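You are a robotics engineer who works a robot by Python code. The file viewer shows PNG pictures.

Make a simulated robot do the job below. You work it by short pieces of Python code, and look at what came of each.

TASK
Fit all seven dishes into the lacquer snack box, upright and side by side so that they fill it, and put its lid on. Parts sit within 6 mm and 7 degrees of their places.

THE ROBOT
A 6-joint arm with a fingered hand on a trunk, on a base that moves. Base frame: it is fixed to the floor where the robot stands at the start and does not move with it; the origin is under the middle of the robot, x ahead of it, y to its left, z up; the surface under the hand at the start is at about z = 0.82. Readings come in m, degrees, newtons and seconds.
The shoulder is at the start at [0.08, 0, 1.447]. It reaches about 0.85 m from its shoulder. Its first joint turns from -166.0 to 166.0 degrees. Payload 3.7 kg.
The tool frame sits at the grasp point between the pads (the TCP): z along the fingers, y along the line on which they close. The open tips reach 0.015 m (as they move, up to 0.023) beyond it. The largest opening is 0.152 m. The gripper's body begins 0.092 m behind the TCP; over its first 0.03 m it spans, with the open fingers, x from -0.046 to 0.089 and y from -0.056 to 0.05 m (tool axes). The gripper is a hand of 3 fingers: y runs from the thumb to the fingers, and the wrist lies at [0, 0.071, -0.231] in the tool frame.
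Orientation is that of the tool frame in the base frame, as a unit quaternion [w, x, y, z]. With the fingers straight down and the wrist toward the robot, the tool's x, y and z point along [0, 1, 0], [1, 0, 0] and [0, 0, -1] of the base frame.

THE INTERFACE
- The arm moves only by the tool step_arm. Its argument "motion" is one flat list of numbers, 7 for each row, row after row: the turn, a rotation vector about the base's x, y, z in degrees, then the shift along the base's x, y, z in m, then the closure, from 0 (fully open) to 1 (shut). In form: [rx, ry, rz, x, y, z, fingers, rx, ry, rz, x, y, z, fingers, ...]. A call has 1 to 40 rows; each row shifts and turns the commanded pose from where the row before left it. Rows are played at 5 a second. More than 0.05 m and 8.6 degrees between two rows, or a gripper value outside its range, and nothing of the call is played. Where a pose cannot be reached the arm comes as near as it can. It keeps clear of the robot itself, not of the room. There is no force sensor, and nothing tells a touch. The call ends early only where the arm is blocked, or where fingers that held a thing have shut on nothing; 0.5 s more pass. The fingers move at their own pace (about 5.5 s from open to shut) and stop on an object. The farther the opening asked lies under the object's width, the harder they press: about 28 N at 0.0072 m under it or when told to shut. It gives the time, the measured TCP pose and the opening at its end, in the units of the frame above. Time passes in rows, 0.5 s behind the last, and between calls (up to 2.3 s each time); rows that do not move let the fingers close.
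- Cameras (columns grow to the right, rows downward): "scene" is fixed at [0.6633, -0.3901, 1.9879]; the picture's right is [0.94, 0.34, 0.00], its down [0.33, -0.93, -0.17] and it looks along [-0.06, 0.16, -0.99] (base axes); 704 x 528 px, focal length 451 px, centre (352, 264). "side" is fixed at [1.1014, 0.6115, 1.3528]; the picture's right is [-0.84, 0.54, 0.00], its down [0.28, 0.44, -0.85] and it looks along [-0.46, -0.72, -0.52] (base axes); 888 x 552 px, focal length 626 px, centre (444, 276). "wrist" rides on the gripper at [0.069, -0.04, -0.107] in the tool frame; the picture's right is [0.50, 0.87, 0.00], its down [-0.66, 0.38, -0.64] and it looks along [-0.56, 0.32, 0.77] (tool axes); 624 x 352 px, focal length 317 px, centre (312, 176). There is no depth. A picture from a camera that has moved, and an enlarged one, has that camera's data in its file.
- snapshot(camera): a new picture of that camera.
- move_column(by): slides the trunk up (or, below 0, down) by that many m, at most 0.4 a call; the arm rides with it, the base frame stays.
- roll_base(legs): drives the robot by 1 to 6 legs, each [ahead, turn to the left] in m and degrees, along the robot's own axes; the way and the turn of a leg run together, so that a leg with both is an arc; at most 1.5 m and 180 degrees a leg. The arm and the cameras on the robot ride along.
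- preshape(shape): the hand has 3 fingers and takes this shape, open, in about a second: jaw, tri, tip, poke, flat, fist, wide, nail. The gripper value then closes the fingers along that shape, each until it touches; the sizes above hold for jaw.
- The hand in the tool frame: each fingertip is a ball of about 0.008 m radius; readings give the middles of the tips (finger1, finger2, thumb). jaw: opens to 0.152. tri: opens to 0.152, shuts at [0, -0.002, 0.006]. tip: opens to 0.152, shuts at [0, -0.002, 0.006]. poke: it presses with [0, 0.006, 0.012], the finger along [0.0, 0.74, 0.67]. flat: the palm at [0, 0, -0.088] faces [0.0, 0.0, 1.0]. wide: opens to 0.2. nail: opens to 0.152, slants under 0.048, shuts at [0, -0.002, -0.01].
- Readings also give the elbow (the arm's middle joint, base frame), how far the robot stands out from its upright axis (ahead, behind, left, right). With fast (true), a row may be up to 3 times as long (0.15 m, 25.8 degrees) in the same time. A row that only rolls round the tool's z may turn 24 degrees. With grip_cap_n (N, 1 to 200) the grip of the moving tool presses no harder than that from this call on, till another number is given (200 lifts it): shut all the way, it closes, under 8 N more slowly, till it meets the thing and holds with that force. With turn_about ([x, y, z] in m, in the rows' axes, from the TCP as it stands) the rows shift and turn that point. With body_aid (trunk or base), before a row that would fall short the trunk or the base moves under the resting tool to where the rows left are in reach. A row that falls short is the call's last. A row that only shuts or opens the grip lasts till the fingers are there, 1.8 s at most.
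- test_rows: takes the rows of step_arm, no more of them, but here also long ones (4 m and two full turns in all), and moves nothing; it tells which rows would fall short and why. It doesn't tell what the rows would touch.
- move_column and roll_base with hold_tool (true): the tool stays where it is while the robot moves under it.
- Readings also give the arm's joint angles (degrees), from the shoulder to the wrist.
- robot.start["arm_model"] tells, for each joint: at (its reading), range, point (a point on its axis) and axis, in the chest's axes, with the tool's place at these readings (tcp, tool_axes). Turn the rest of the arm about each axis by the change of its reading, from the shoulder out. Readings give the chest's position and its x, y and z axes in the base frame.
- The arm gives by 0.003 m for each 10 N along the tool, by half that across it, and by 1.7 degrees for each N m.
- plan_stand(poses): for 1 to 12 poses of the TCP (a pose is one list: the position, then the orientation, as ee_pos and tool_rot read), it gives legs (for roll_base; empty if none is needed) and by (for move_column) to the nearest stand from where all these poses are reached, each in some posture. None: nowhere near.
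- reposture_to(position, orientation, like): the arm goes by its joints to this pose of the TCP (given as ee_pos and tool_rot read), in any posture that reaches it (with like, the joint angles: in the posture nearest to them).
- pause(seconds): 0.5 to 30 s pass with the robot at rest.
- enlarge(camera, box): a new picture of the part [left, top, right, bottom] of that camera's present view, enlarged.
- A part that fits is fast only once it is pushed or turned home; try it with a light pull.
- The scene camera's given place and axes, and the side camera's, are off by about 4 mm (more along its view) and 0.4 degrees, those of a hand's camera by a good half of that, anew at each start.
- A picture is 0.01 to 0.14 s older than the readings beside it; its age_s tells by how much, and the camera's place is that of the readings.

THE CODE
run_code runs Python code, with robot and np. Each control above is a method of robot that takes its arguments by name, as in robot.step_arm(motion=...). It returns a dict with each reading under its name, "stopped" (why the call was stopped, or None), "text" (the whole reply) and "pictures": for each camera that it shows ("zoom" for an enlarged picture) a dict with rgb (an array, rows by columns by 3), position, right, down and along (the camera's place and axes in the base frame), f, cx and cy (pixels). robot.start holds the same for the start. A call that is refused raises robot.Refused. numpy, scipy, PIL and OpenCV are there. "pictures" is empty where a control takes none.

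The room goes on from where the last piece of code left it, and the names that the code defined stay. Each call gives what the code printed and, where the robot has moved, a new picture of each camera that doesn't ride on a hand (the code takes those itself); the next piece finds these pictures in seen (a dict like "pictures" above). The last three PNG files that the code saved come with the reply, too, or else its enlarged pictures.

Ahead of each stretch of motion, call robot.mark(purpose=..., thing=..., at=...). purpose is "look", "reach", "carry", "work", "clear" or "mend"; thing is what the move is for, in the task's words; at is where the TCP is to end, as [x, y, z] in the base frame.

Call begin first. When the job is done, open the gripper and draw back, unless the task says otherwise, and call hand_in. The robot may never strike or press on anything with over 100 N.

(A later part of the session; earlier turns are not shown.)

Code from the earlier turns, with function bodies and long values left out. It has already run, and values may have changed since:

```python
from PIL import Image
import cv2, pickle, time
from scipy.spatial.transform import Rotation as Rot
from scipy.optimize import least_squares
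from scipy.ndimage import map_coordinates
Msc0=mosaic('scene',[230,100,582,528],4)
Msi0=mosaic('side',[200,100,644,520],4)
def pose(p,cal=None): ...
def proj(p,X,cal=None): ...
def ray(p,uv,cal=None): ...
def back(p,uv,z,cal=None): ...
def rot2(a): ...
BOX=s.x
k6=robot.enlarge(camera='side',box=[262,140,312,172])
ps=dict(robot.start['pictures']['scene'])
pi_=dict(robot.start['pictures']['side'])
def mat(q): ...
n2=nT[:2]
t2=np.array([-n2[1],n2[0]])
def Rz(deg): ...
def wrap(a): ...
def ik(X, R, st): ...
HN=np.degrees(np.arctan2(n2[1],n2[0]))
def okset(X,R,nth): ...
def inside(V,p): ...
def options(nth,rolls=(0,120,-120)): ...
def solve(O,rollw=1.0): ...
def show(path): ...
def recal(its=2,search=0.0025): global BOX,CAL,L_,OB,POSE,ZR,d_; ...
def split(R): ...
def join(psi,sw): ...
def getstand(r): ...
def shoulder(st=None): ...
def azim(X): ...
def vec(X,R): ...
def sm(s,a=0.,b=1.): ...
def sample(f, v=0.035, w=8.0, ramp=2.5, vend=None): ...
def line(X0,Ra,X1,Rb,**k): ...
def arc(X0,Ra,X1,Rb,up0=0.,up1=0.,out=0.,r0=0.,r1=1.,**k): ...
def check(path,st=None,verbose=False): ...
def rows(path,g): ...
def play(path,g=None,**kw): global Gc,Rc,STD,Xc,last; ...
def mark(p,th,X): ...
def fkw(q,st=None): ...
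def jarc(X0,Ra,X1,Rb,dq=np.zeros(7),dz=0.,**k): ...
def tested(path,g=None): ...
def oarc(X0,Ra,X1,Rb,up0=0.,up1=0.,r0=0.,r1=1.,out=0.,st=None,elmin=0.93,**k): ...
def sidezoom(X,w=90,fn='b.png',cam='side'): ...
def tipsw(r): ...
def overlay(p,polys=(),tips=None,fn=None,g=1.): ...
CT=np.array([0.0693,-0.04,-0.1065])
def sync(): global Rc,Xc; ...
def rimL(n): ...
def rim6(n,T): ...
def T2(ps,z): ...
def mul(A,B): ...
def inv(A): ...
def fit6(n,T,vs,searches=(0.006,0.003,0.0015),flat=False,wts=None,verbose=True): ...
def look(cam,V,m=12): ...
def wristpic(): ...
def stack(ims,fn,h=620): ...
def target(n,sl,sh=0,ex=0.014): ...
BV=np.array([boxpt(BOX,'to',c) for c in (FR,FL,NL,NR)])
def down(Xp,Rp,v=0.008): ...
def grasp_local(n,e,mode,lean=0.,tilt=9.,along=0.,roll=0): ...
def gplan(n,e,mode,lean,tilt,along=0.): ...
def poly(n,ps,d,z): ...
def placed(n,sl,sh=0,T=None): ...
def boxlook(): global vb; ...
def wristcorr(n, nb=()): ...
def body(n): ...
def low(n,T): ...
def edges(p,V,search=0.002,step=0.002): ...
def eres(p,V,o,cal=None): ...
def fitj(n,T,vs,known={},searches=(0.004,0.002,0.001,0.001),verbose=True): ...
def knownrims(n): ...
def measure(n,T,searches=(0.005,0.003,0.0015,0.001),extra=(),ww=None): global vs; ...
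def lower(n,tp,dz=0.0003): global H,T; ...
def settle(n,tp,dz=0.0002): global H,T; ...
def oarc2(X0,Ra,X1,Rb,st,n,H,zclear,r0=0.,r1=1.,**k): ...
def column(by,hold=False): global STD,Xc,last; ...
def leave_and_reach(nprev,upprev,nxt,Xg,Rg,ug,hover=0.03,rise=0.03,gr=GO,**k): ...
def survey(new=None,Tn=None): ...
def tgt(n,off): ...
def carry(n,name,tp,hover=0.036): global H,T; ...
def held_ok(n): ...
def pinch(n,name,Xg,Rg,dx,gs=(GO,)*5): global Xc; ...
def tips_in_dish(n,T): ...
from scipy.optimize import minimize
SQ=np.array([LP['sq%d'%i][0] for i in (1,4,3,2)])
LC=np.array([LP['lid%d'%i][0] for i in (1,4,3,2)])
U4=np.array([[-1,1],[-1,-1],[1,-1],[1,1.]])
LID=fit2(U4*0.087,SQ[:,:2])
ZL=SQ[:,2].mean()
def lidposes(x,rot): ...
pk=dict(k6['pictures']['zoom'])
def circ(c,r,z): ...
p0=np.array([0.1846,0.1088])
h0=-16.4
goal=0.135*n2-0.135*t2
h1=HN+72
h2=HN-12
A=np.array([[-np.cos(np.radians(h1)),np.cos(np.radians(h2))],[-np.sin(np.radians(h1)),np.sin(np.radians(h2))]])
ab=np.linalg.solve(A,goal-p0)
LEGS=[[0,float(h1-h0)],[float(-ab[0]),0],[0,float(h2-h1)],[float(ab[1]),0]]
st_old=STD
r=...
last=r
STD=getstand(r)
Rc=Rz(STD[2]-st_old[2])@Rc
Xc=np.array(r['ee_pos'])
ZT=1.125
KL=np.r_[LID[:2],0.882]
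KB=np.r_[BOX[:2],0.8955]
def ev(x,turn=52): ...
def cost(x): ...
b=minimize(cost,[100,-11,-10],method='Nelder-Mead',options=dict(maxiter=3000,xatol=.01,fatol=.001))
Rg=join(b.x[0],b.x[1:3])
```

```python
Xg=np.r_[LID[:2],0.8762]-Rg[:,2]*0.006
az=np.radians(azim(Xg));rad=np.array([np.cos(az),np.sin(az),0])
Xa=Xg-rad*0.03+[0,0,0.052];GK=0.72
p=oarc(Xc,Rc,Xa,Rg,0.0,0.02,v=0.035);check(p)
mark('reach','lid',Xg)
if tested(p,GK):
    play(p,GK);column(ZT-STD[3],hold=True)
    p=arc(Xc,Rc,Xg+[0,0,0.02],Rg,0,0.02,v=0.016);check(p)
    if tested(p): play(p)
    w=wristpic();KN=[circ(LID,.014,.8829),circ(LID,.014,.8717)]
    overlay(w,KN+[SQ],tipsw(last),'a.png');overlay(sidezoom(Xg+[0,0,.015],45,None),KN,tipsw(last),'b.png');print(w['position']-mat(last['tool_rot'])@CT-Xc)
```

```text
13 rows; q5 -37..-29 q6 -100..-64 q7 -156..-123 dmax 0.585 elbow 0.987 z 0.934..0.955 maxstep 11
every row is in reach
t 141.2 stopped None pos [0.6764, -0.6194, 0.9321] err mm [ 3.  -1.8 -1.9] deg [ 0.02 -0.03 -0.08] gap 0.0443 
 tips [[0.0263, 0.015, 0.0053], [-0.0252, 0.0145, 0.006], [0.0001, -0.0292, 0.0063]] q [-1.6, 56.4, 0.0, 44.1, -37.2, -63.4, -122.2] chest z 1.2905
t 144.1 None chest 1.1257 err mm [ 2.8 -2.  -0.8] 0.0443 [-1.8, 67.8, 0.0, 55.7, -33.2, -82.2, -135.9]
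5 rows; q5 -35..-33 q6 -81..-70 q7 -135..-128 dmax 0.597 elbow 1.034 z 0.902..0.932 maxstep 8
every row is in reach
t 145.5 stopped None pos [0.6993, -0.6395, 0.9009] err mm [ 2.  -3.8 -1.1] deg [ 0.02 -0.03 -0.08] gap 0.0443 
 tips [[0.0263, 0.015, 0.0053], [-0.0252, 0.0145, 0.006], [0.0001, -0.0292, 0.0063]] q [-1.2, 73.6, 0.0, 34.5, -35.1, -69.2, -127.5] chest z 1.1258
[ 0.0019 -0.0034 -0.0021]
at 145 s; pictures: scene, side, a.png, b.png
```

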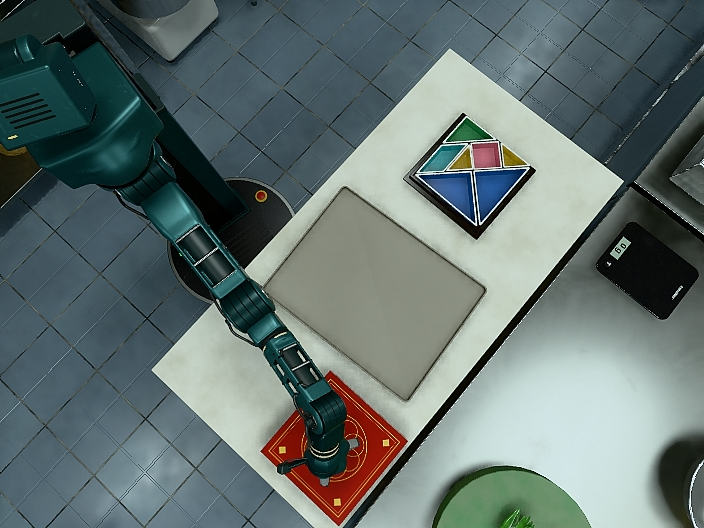

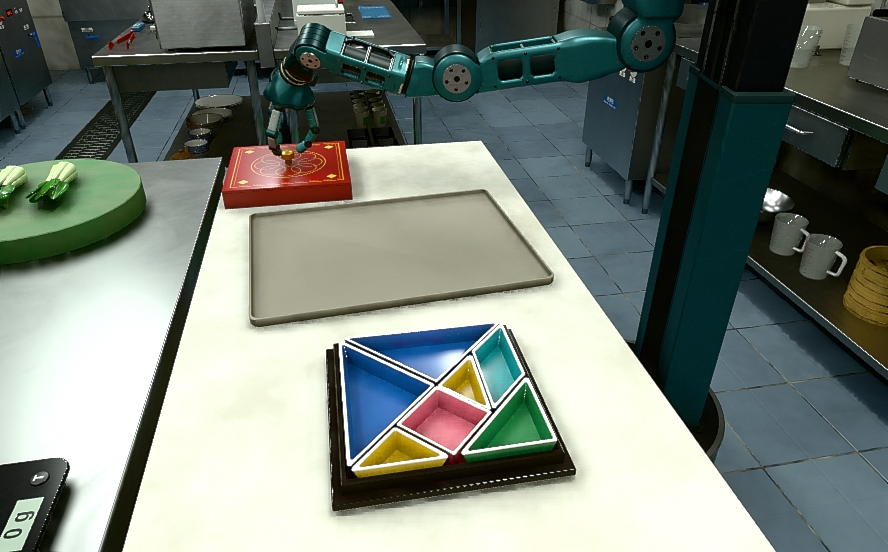

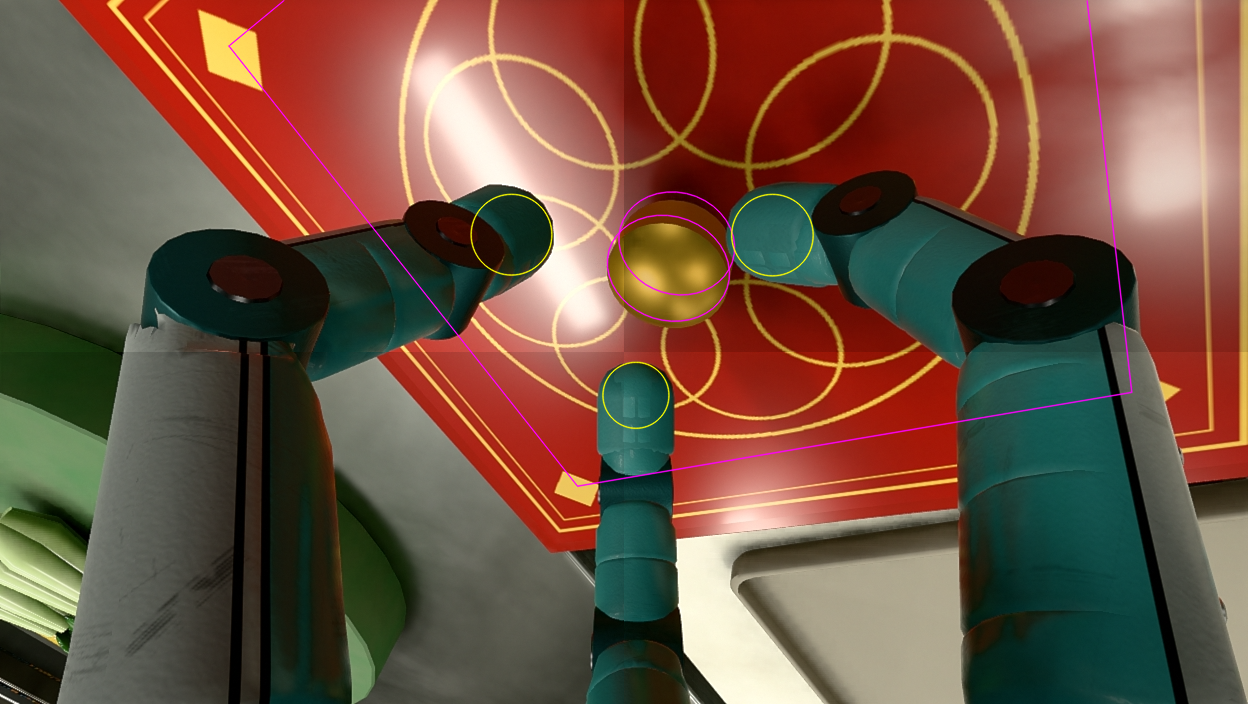

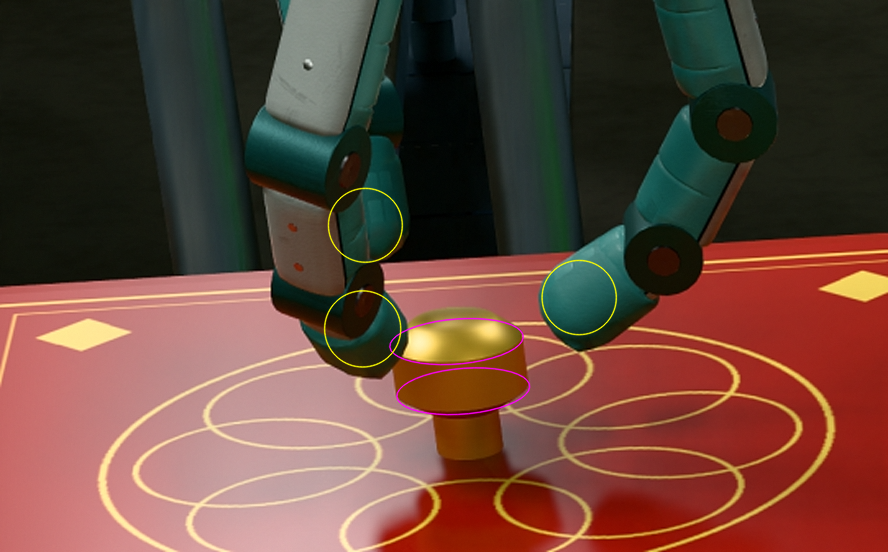

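```python
def gold(p):
    if '_g' not in p: a=p['rgb'].astype(np.float32);p['_g']=cv2.GaussianBlur(a[...,1]-0.5*a[...,2],(0,0),0.8)
    return p['_g']
TL=T2(LID,ZL)
def samp(p,T,XY): u=proj(p,np.c_[XY,np.zeros(len(XY))]@T[1].T+T[0]);return map_coordinates(gold(p),[u[:,1]-.5,u[:,0]-.5],order=1)
from scipy.signal import find_peaks
aa=np.arange(.095,.12,.0001);ss=np.linspace(-.07,.07,30)
pr=[np.mean([samp(Msc0,TL,np.c_[ss,np.full(30,a)]@rot2(k*np.pi/2).T) for k in range(4)]) for a in aa];AS=aa[find_peaks(pr,prominence=20)[0]]
an=np.linspace(0,2*np.pi,120,endpoint=False);UC=np.c_[np.cos(an),np.sin(an)]
rr=np.arange(.07,.09,.0001);R1=rr[np.argmax([samp(Msc0,TL,UC*r_).mean() for r_ in rr])]
def smallc(x): return [x[0]*np.array([np.cos(x[2]+k*np.pi/4),np.sin(x[2]+k*np.pi/4)]) for k in range(8)]
sc=max(((np.mean([samp(Msc0,TL,c+UC[::3]*b_).mean() for c in smallc((a_,b_,0))]),a_,b_) for a_ in np.arange(.046,.054,.0002) for b_ in np.arange(.024,.029,.0002)));print(AS,R1,sc)
GP=[];GT=[]
for a in AS:
    for k in range(4):
        for s_ in np.arange(-.096,.097,.006): GP.append(rot2(k*np.pi/2)@[s_,a]);GT.append(rot2(k*np.pi/2)@[1,0])
for c,r_,st_ in [(np.zeros(2),R1,2)]+[(c,sc[2],6) for c in smallc((sc[1],0,0))]:
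    for u in UC[::st_]: GP.append(c+u*r_);GT.append([-u[1],u[0]])
GP=np.c_[np.array(GP),np.zeros(len(GP))];GT=np.c_[np.array(GT),np.zeros(len(GT))]
def gobs(p,T,search):
    X=GP@T[1].T+T[0];E=GT@T[1].T;R,t=pose(p);G=gold(p);out=[]
    for i in range(len(X)):
        if (X[i]-t)@R[:,2]<0.04: continue
        u,u1,u2=proj(p,[X[i],X[i]+E[i]*.001,X[i]+np.cross(T[1][:,2],E[i])*.001]);e=u1-u;e/=np.linalg.norm(e);nn=np.array([-e[1],e[0]]);s_=abs((u2-u)@nn)*1000
        w=max(2.5,0.0016*s_);rg=max(2,search*s_);ts=np.arange(-rg-w,rg+w,.25);Q=u+ts[:,None]*nn
        if Q.min()<1 or Q[:,0].max()>G.shape[1]-1 or Q[:,1].max()>G.shape[0]-1: continue
        pr=map_coordinates(G,[Q[:,1]-.5,Q[:,0]-.5],order=1);k=int(w*4);pr=np.convolve(pr,np.ones(k//2|1)/(k//2|1),'same')
        f=pr[k:-k]-np.maximum(pr[:-2*k],pr[2*k:]);j=np.argmax(f)
        col=p['rgb'][int(Q[j+k,1]),int(Q[j+k,0])].astype(int)
        if f[j]>14 and 0<j<len(f)-1 and col[0]>col[1]>col[2]+12: out.append((i,*Q[j+k]))
    return np.array(out).reshape(-1,3)
def gres(p,T,o,cal=None):
    i=o[:,0].astype(int);A=GP[i]@T[1].T+T[0];t,d=ray(p,o[:,1:3],cal);N=np.cross(GT[i]@T[1].T,d);N/=np.linalg.norm(N,axis=1)[:,None];return ((A-t)*N).sum(1)
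def fitlid(T,vs,searches=(0.003,0.002,0.0012),transl=False):
    for se in searches:
        O=[gobs(v,T,se) for v in vs]
        def mk(x): return (T[0]+x[:3],Rot.from_rotvec(x[3:]*(0 if transl else 1)).as_matrix()@T[1])
        def res(x):
            e=np.concatenate([gres(v,mk(x),o) for v,o in zip(vs,O) if len(o)])/(se/6);return np.r_[e/(1+e*e)**.42,x/np.array([.02]*3+[.2]*3)]
        T=mk(least_squares(res,np.zeros(6),x_scale=[.001]*3+[.01]*3).x)
    print('lid',T[0],'yaw %.2f tilt x %.2f y %.2f'%tuple(Rot.from_matrix(T[1]).as_euler('zxy',degrees=True)),[(v['cam'],len(o),round(float(np.median(abs(gres(v,T,o))))*1000,2)) for v,o in zip(vs,O) if len(o)]);return T
TL=fitlid(TL,[Msc0,Msi0])
def knob_vs_tips(w):
    Tw=fitlid(TL,[w]);Rt=mat(last['tool_rot']);tcp=w['position']-Rt@CT
    c=tcp+Rt[:,2]*0.006;Ti=inv(Tw);cl=Ti[1]@c+Ti[0];off=TL[1]@(cl-[0,0,0.8762-ZL])
    print('tip centre off the wanted point, mm',np.round(off*1000,1),'tips over lid',np.round(((tcp+np.array(last['fingertips'])@Rt.T)@Ti[1].T+Ti[0])[:,2]*1000,1));return off
off=knob_vs_tips(w)
```

```text
[0.1036 0.1101] 0.07710000000000021 (np.float32(76.527794), np.float64(0.046), np.float64(0.025199999999999993))
lid [ 0.6981 -0.6368  0.8588] yaw -21.78 tilt x 0.01 y -0.08 [('scene', 457, 0.07), ('side', 403, 0.1)]
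lid [ 0.6994 -0.6356  0.8587] yaw -21.88 tilt x 0.05 y -0.07 [('wrist', 225, 0.04)]
tip centre off the wanted point, mm [ 0.6 -4.5 17.8] tips over lid [30.  35.4 40.8]
at 145 s; pictures: none, as the robot has not moved
```

```python
Xc=Xg+off
p=down(Xg,Rg);check(p);play(p)
w=wristpic();off=knob_vs_tips(w)
if np.linalg.norm(off[:2])<0.004 and abs(off[2])<0.004:
    Xc=Xg+off
    q=(Xg,Rg) if np.linalg.norm(off)>0.0012 else (Xc,Rc)
    play([q]*3,1.0)
    vs=[look('scene',LC),look('side',LC),wristpic()];T=fitlid(TL,vs[:2]);knob_vs_tips(vs[2])
    Image.fromarray(vs[2]['rgb']).save('a.png')
sidezoom(Xg+[0,0,.005],45);
```

```text
5 rows; q5 -35..-35 q6 -69..-68 q7 -127..-126 dmax 0.599 elbow 1.054 z 0.882..0.899 maxstep 2
t 146.8 stopped None pos [0.6995, -0.6327, 0.8828] err mm [2.2 3.  0.8] deg [-0.11 -0.02  0.14] gap 0.0443 
 tips [[0.0263, 0.015, 0.0053], [-0.0252, 0.0145, 0.006], [0.0001, -0.0292, 0.0063]] q [-1.8, 70.7, 0.0, 37.4, -35.4, -69.5, -127.0] chest z 1.1258
lid [ 0.7    -0.6374  0.8595] yaw -21.88 tilt x -0.04 y 0.02 [('wrist', 214, 0.04)]
tip centre off the wanted point, mm [0.5 2.7 0.4] tips over lid [12.6 18.  23.4]
t 147.9 stopped None pos [0.6995, -0.6358, 0.8835] err mm [ 2.2 -0.1  1.5] deg [-0.09 -0.04 -0.09] gap 0.0252 
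 tips [[0.0194, 0.0108, 0.0059], [-0.0179, 0.0107, 0.0066], [0.0003, -0.0194, 0.0062]] q [-1.5, 71.3, 0.0, 36.0, -35.5, -68.7, -126.7] chest z 1.1258
lid [ 0.6982 -0.6368  0.8588] yaw -21.79 tilt x 0.01 y -0.07 [('scene', 316, 0.03), ('side', 368, 0.1)]
lid [ 0.6992 -0.6349  0.8594] yaw -21.83 tilt x -0.09 y -0.05 [('wrist', 191, 0.04)]
tip centre off the wanted point, mm [-0.1 -1.   0.5] tips over lid [13.8 17.4 21.6]
at 148 s; pictures: scene, side, a.png, b.png
```

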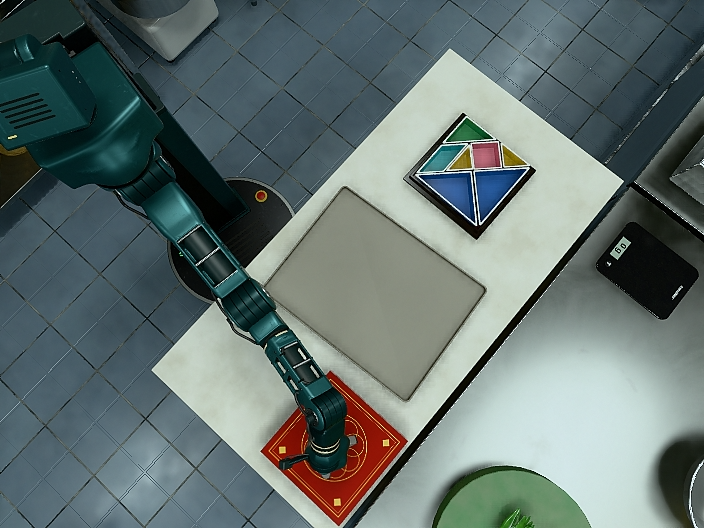

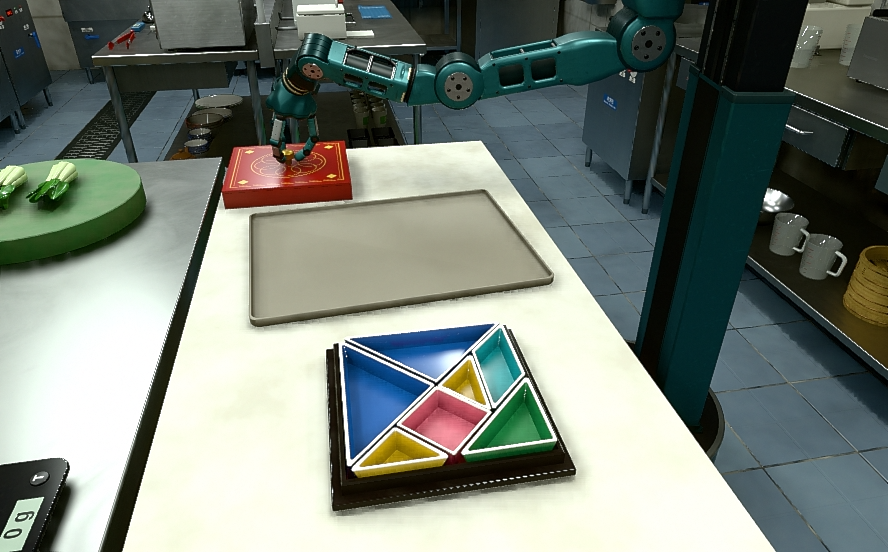

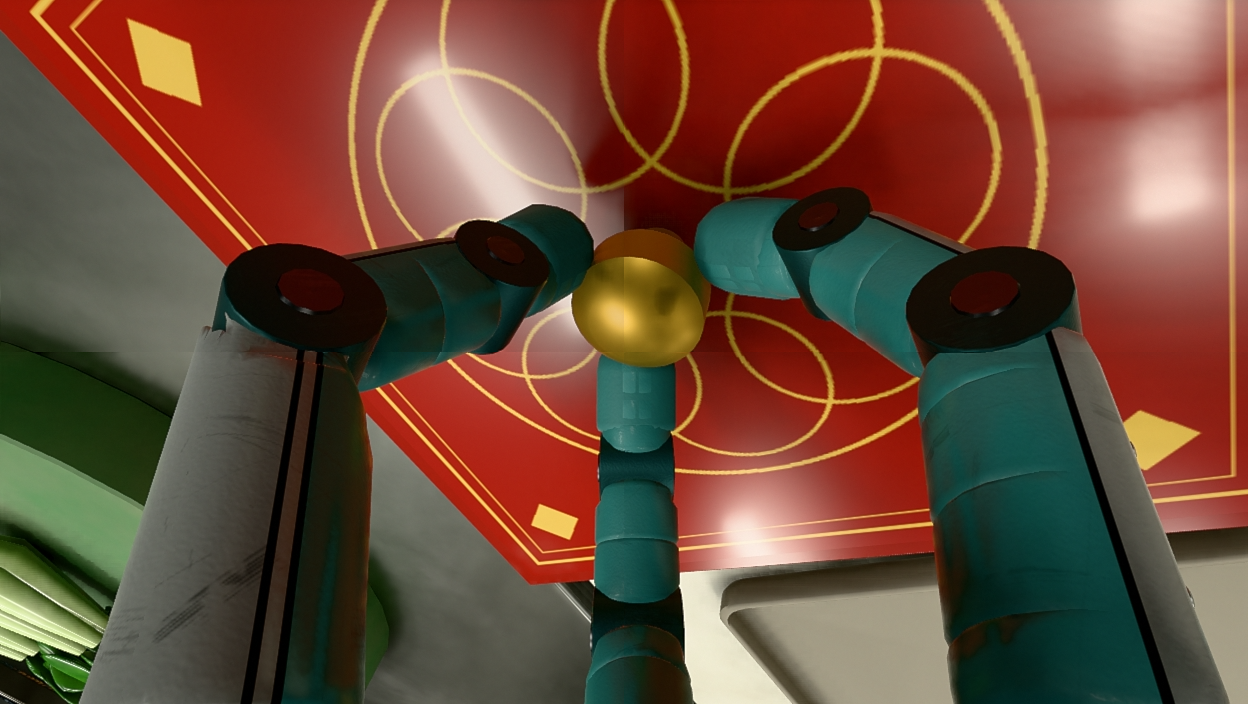

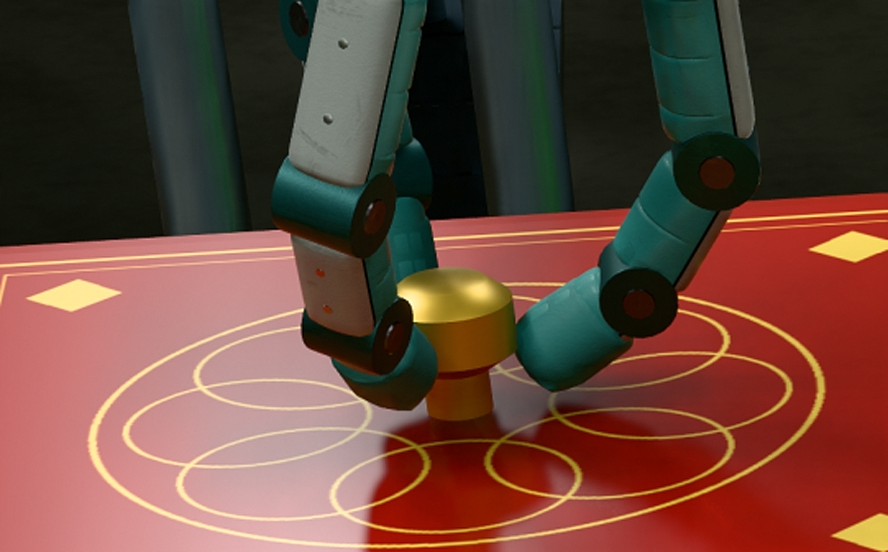

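```python
H=mul(inv((Xc,Rc)),T)
mark('carry','lid',KB)
p=line(Xc,Rc,Xc+[0,0,0.08]-rad*0.008,Rc,v=0.014,ramp=3.5);check(p)
if tested(p):
    play(p)
    T=mul((Xc,Rc),H);V=LC+(T[0]-TL[0]);vs=[look('scene',V),look('side',V),wristpic()]
    T=fitlid(T,vs[2:],(0.006,0.004,0.003,0.002));T=fitlid(T,vs[:2]);knob_vs_tips(vs[2])
    stack([v['rgb'] for v in vs[:2]],'a.png');Image.fromarray(vs[2]['rgb']).save('b.png')
```

```text
9 rows; q5 -35..-33 q6 -77..-68 q7 -133..-126 dmax 0.597 elbow 1.055 z 0.885..0.962 maxstep 2
every row is in reach
t 150.9 stopped None pos [0.6933, -0.632, 0.9625] err mm [ 2.4 -1.1  0.5] deg [ 0.01  0.08 -0.09] gap 0.0255 
 tips [[0.0169, 0.0091, 0.0056], [-0.0158, 0.0084, 0.0052], [0.0001, -0.0181, 0.0052]] q [-1.5, 76.7, 0.0, 41.2, -33.6, -77.5, -133.0] chest z 1.1257
lid [ 0.6943 -0.6325  0.9377] yaw -22.15 tilt x -2.43 y -2.22 [('wrist', 220, 0.04)]
lid [ 0.6933 -0.6335  0.9379] yaw -22.13 tilt x -2.38 y -2.22 [('scene', 312, 0.04), ('side', 359, 0.11)]
lid [ 0.6958 -0.6347  0.8616] yaw -24.87 tilt x -3.24 y -0.97 [('wrist', 14, 0.04)]
tip centre off the wanted point, mm [-0.4 -3.8 75.4] tips over lid [90.3 94.3 96.3]
at 151 s; pictures: scene, side, a.png, b.png
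```

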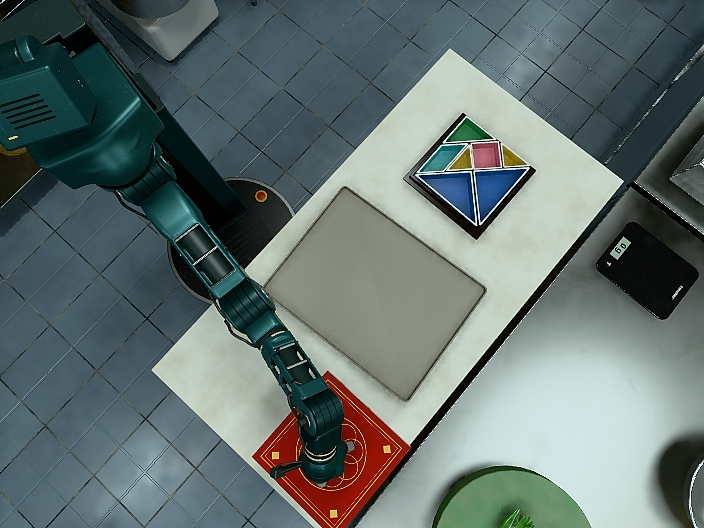

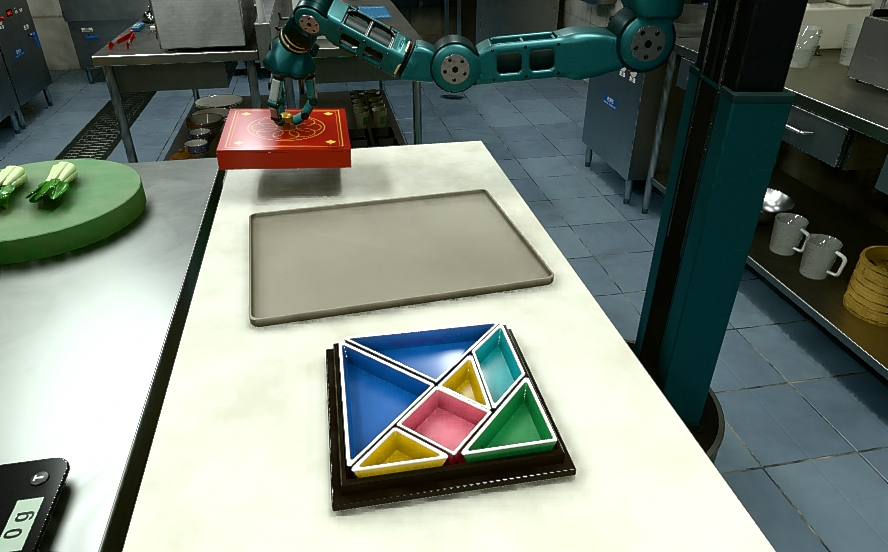

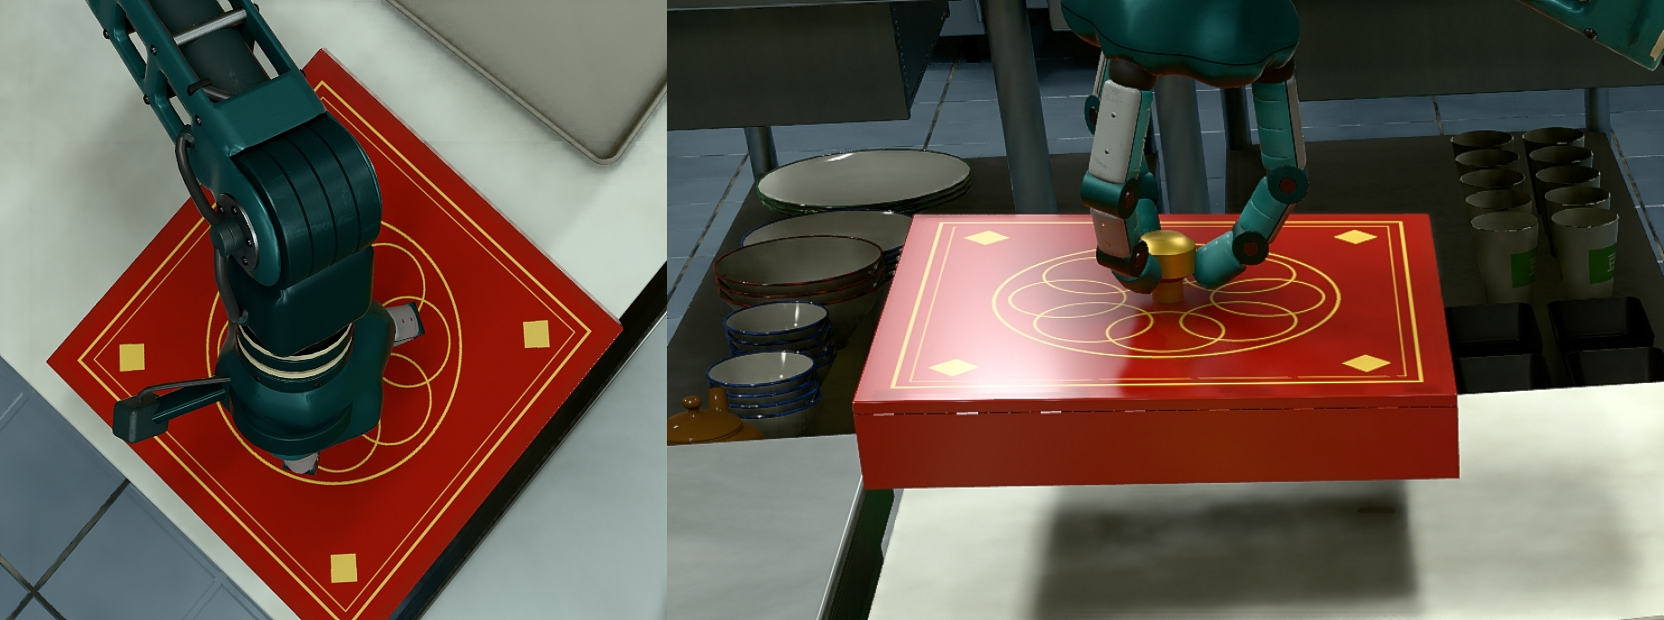

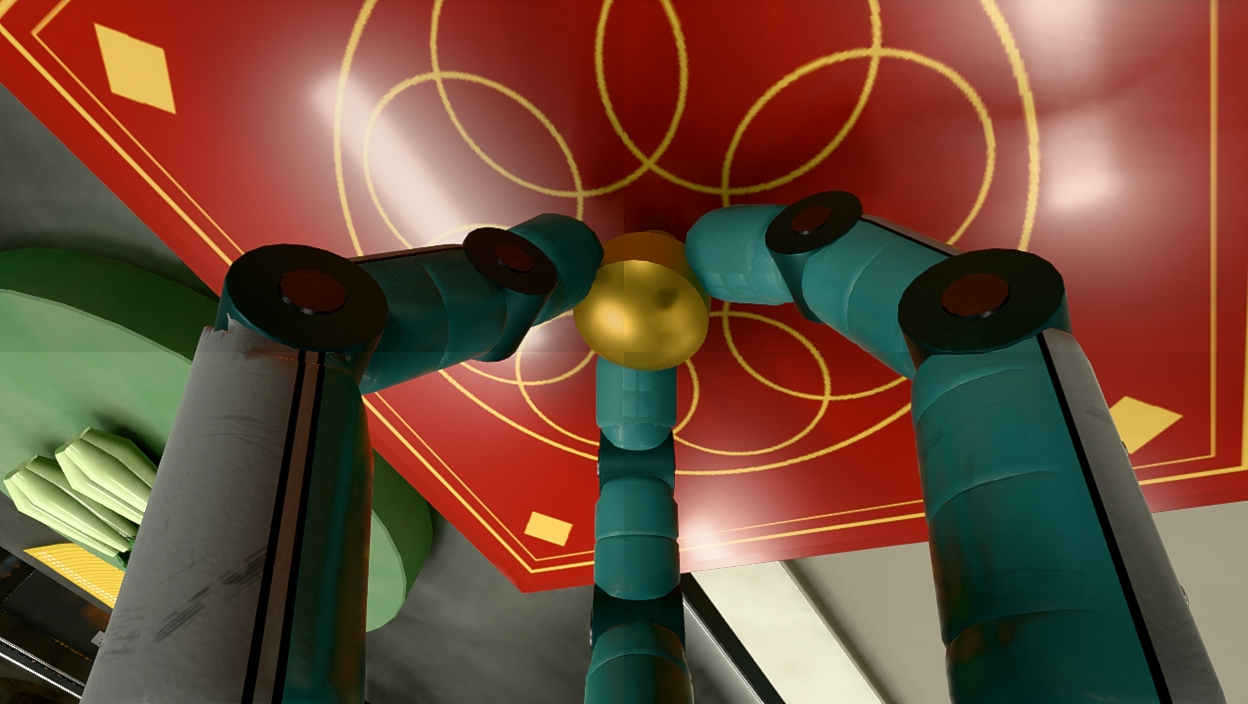

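```python
for z in (0.80,0.83,0.85,0.87,0.9):
    print(z,back(ps,[(628,190),(362,526)],z)[:,:2]@n2,back(pi_,[(222,159),(107,550)],z)[:,:2]@n2,'board',(back(ps,[(432,525),(445,492),(470,472)],z+.03)[:,:2]@n2).min())
H=mul(inv((Xc,Rc)),T)
ZS_=BOX[11]+0.0384
def lidT(dz): return (np.r_[BOX[:2],ZS_+dz],Rz(np.degrees(BOX[2])+90))
def drive(st,legs):
    p=np.array(st[:2]);h=st[2]
    for a,b in legs:
        p=p+a*np.sinc(b/360)*np.array([np.cos(np.radians(h+b/2)),np.sin(np.radians(h+b/2))]);h+=b
    return (*p,h,st[3])
for legs in ([[0,55]],[[-0.05,55],[0.063,0]],[[-0.07,54],[0.088,0]]):
    s2=drive(STD,legs);Xe=np.r_[s2[:2],0]+Rz(s2[2]-STD[2])@(Xc-np.r_[STD[:2],0])
    print(legs,'n',np.array(s2[:2])@n2,'tcp',Xe,[ik(*mul(lidT(dz),inv(H)),s2)[:2] for dz in (0,0.06)])
```

```text
0.8 [1.0556 1.0621] [1.0532 1.0513] board 1.1550579641331196
0.83 [1.0481 1.0545] [1.0395 1.0376] board 1.1448407843100674
0.85 [1.0432 1.0495] [1.0303 1.0285] board 1.1380293310946992
0.87 [1.0382 1.0444] [1.0211 1.0194] board 1.131217877879331
0.9 [1.0307 1.0368] [1.0073 1.0058] board 1.1210006980562786
[[0, 55]] n 0.13442071109724316 tcp [0.8047 0.0681 0.962 ] [(array([  -0.8939,   77.6554,    0.    ,   25.4955,   -8.1962,  -54.8659, -162.8264]), np.float64(0.6039333729251835)), (array([  -0.8939,   84.8897,    0.    ,   21.9278,   -7.8594,  -58.4965, -163.4389]), np.float64(0.6055871983992169))]
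[[-0.05, 55], [0.063, 0]] n 0.1336931353384247 tcp [0.8151 0.0964 0.962 ] [(array([   1.2561,   68.8416,    0.    ,   45.7865,   -5.5629,  -66.0195, -166.726 ]), np.float64(0.5836724416972219)), (array([   1.2561,   75.2404,    0.    ,   44.5824,   -5.3688,  -71.1906, -167.2571]), np.float64(0.5853835111523219))]
[[-0.07, 54], [0.088, 0]] n 0.13405821529666076 tcp [0.8237 0.094  0.962 ] [(array([   0.9225,   66.6461,    0.    ,   50.8676,   -4.9125,  -68.8384, -167.6567]), np.float64(0.575758986676575)), (array([   0.9225,   73.0594,    0.    ,   49.8128,   -4.7612,  -74.1777, -168.1329]), np.float64(0.5774935035747677))]
at 151 s; pictures: none, as the robot has not moved
```

```python
def lidlook(T,first=(0.006,0.004,0.003,0.002)):
    global vs
    V=np.vstack([np.c_[U4*.125,np.zeros(4)]@T[1].T+T[0],BV]);vs=[look('scene',V),look('side',V,22),wristpic()]
    T=fitlid(T,vs[2:],first);T=fitlid(T,vs[:2])
    stack([v['rgb'] for v in vs[:2]],'a.png');Image.fromarray(vs[2]['rgb']).save('b.png')
    e=Rot.from_matrix(T[1]).as_euler('zxy',degrees=True);c=T[0]-T[1][:,2]*0.038
    print('skirt centre off box (box axes, mm)',np.round(rot2(-BOX[2])@(c[:2]-BOX[:2])*1000,1),'yaw off %.2f'%(e[0]-np.degrees(BOX[2])-90),'corners over seat',np.round(((np.c_[U4*.125,np.zeros(4)]@T[1].T+T[0])[:,2]-ZS_)*1000,1))
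    return T
st_old=STD
r=robot.roll_base(legs=[[-0.036,57],[0.048,0]]);last=r;print(r['text']);STD=getstand(r);print('n,t',np.array(STD[:2])@n2,np.array(STD[:2])@t2)
Rc=mat(r['tool_rot']);Xc=np.array(r['ee_pos'])
T=lidlook(mul((Xc,Rc),H));H=mul(inv((Xc,Rc)),T)
Xh,Rh=mul(lidT(0.04),inv(H))
p=arc(Xc,Rc,Xh,Rh,0,0.015,r0=0,r1=0.9,v=0.015,w=4.5);check(p);print(ik(*mul(lidT(0),inv(H)),STD)[:2])
LB=np.c_[U4*.125,np.full(4,-.038)];lo=min((LB@mul(q,H)[1].T+mul(q,H)[0])[:,2].min() for q in p);print('lowest',lo)
if not r['stopped'] and lo>0.868 and tested(p):
    play(p);T=lidlook(mul((Xc,Rc),H))
```

```text
clock: 155.0
ee_pos: [0.8077, 0.1093, 0.9629]
tool_rot: [0.104, -0.544, 0.831, -0.051]
finger_gap: 0.0255
shape: jaw
fingertips: [[0.0168, 0.01, 0.0053], [-0.0158, 0.0084, 0.0052], [0.0001, -0.0181, 0.0052]]
joint angles: [-1.5, 76.5, 0.0, 41.7, -33.2, -77.6, -133.6]
elbow: [0.4658, 0.0221, 1.0784]
trunk travel left (down, up): [-0.486, 0.354]
robot x, y, heading: [0.0885, -0.1523, 23.3]
stands out: [0.806, 0.268, 0.304, 0.304]
chest position: [0.0873, -0.1532, 1.1259]
chest axes: [[0.9153, 0.4028, 0.0007], [-0.4028, 0.9153, 0.0001], [-0.0006, -0.0004, 1.0]]
n,t 0.1375925561585683 -0.11027156700505902
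lid [0.8085 0.1075 0.9409] yaw 34.75 tilt x 0.88 y -3.01 [('wrist', 222, 0.06)]
lid [0.808  0.1076 0.9391] yaw 34.88 tilt x 0.86 y -2.93 [('scene', 345, 0.14), ('side', 394, 0.09)]
skirt centre off box (box axes, mm) [ 12.  -22.3] yaw off -33.02 corners over seat [58.9 63.2 75.8 71.5]
11 rows; q5 -33..-6 q6 -77..-68 q7 -166..-134 dmax 0.590 elbow 1.066 z 0.936..0.963 maxstep 4
(array([   1.7275,   70.027 ,    0.    ,   42.7232,   -6.7612,  -63.8842, -165.4151]), np.float64(0.5879008571219995))
lowest 0.8737893271964733
every row is in reach
t 157.7 stopped None pos [0.8073, 0.1353, 0.9339] err mm [ 0.4 -0.2 -1.6] deg [ 0.02 -0.02  0.22] gap 0.0254 
 tips [[0.0171, 0.0107, 0.0064], [-0.0158, 0.0084, 0.0052], [0.0001, -0.0181, 0.0052]] q [1.9, 73.7, 0.0, 43.2, -6.3, -67.9, -166.3] chest z 1.1258
lid [0.8063 0.1353 0.9117] yaw 67.93 tilt x 0.09 y -0.10 [('wrist', 228, 0.04)]
lid [0.8069 0.1341 0.9112] yaw 68.04 tilt x 0.07 y -0.01 [('scene', 298, 0.1), ('side', 370, 0.08)]
skirt centre off box (box axes, mm) [-0.6  0.6] yaw off 0.13 corners over seat [39.3 39.2 39.5 39.6]
at 158 s; pictures: scene, side, a.png, b.png
```

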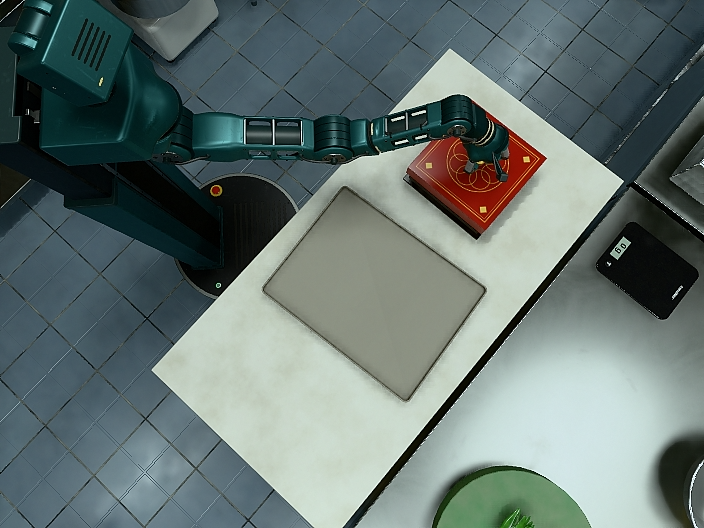

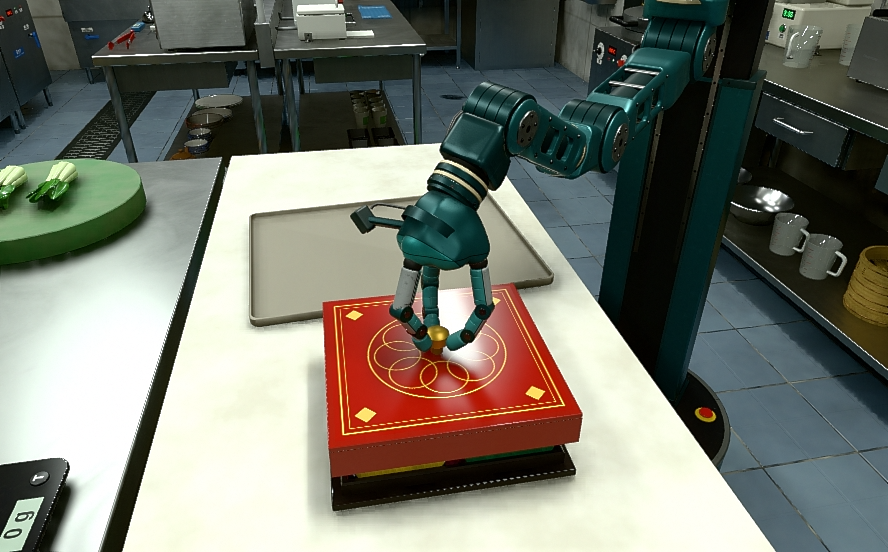

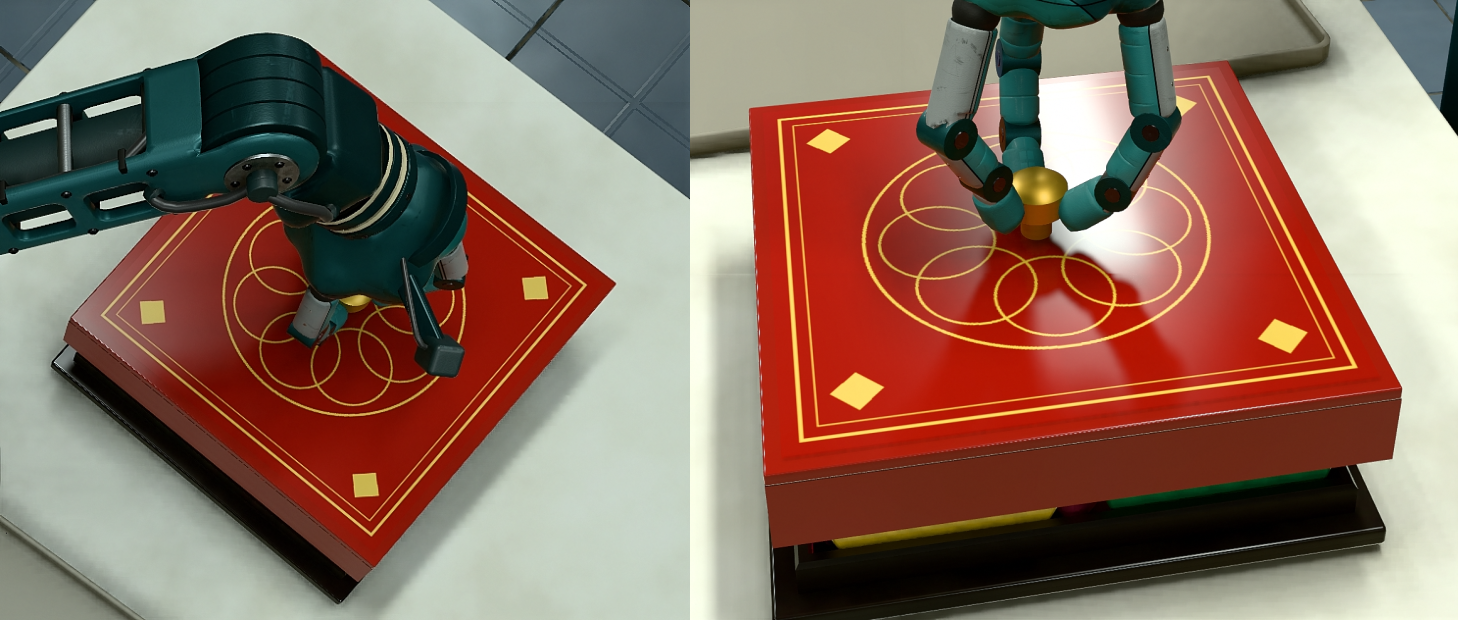

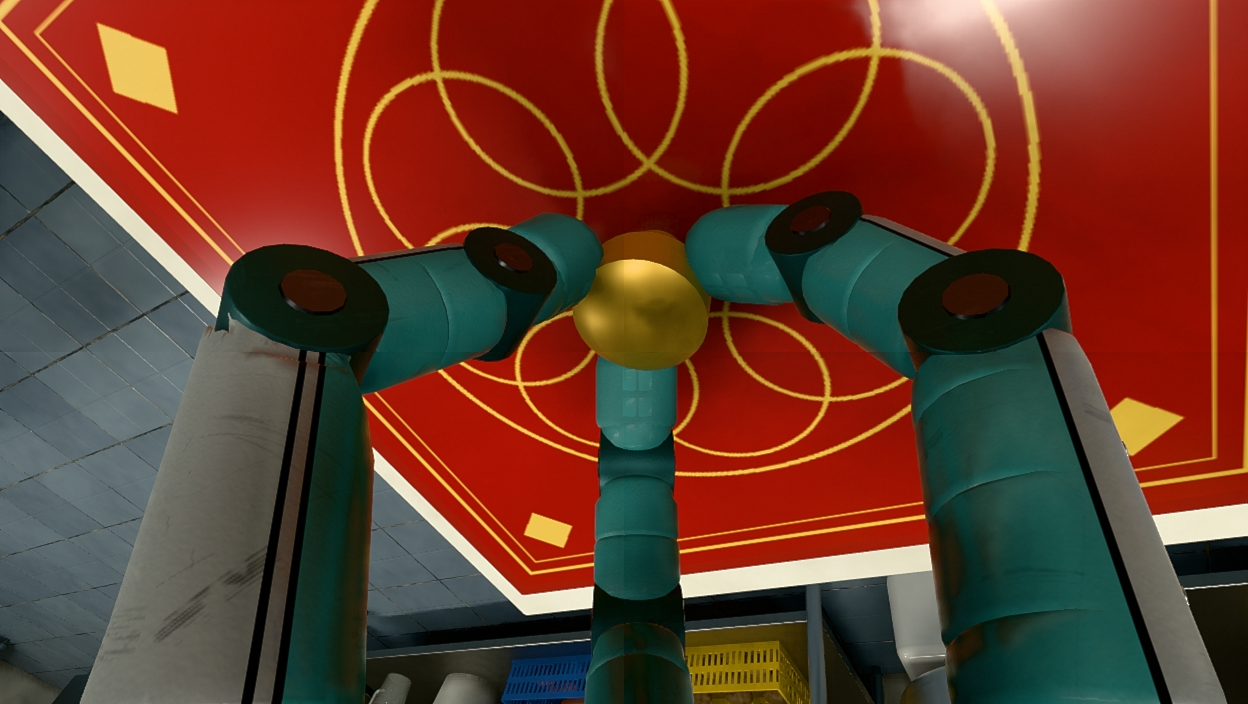

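```python
H=mul(inv((Xc,Rc)),T)
play(down(*mul(lidT(0.0195),inv(H))));T=lidlook(mul((Xc,Rc),H),(0.004,0.002))
if np.abs(rot2(-BOX[2])@(T[0][:2]-BOX[:2])).max()<0.003 and T[1][2,2]>0.9998:
    H=mul(inv((Xc,Rc)),T)
    play(down(*mul(lidT(-0.0005),inv(H)),v=0.005));T=lidlook(mul((Xc,Rc),H))
```

```text
t 159.2 stopped None pos [0.8077, 0.1353, 0.9147] err mm [ 0.5  0.5 -0.9] deg [ 0.04 -0.27  0.17] gap 0.0254 
 tips [[0.0171, 0.0107, 0.0064], [-0.0158, 0.0084, 0.0052], [0.0001, -0.0181, 0.0052]] q [2.0, 71.4, 0.0, 44.1, -6.3, -66.5, -166.1] chest z 1.1258
lid [0.805  0.1335 0.8915] yaw 67.99 tilt x 0.09 y -0.05 [('wrist', 229, 0.04)]
lid [0.8067 0.1328 0.8912] yaw 67.99 tilt x 0.06 y 0.10 [('scene', 305, 0.14), ('side', 365, 0.08)]
skirt centre off box (box axes, mm) [-0.4 -0.7] yaw off 0.09 corners over seat [19.6 19.1 19.2 19.7]
t 160.9 stopped None pos [0.8071, 0.1334, 0.8951] err mm [-0.7 -2.  -0.6] deg [ 0.06 -0.07 -0.31] gap 0.0255 
 tips [[0.0178, 0.01, 0.0052], [-0.0158, 0.0084, 0.0052], [0.0001, -0.0181, 0.0052]] q [1.9, 69.8, 0.0, 43.5, -7.0, -64.3, -165.3] chest z 1.1259
lid [0.805  0.1338 0.8729] yaw 67.44 tilt x 0.05 y -0.05 [('wrist', 230, 0.04)]
lid [0.8073 0.133  0.8726] yaw 67.56 tilt x -0.01 y 0.02 [('scene', 302, 0.13), ('side', 371, 0.09)]
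skirt centre off box (box axes, mm) [ 0.2 -0.4] yaw off -0.35 corners over seat [0.9 0.8 0.8 0.8]
at 161 s; pictures: scene, side, a.png, b.png
```

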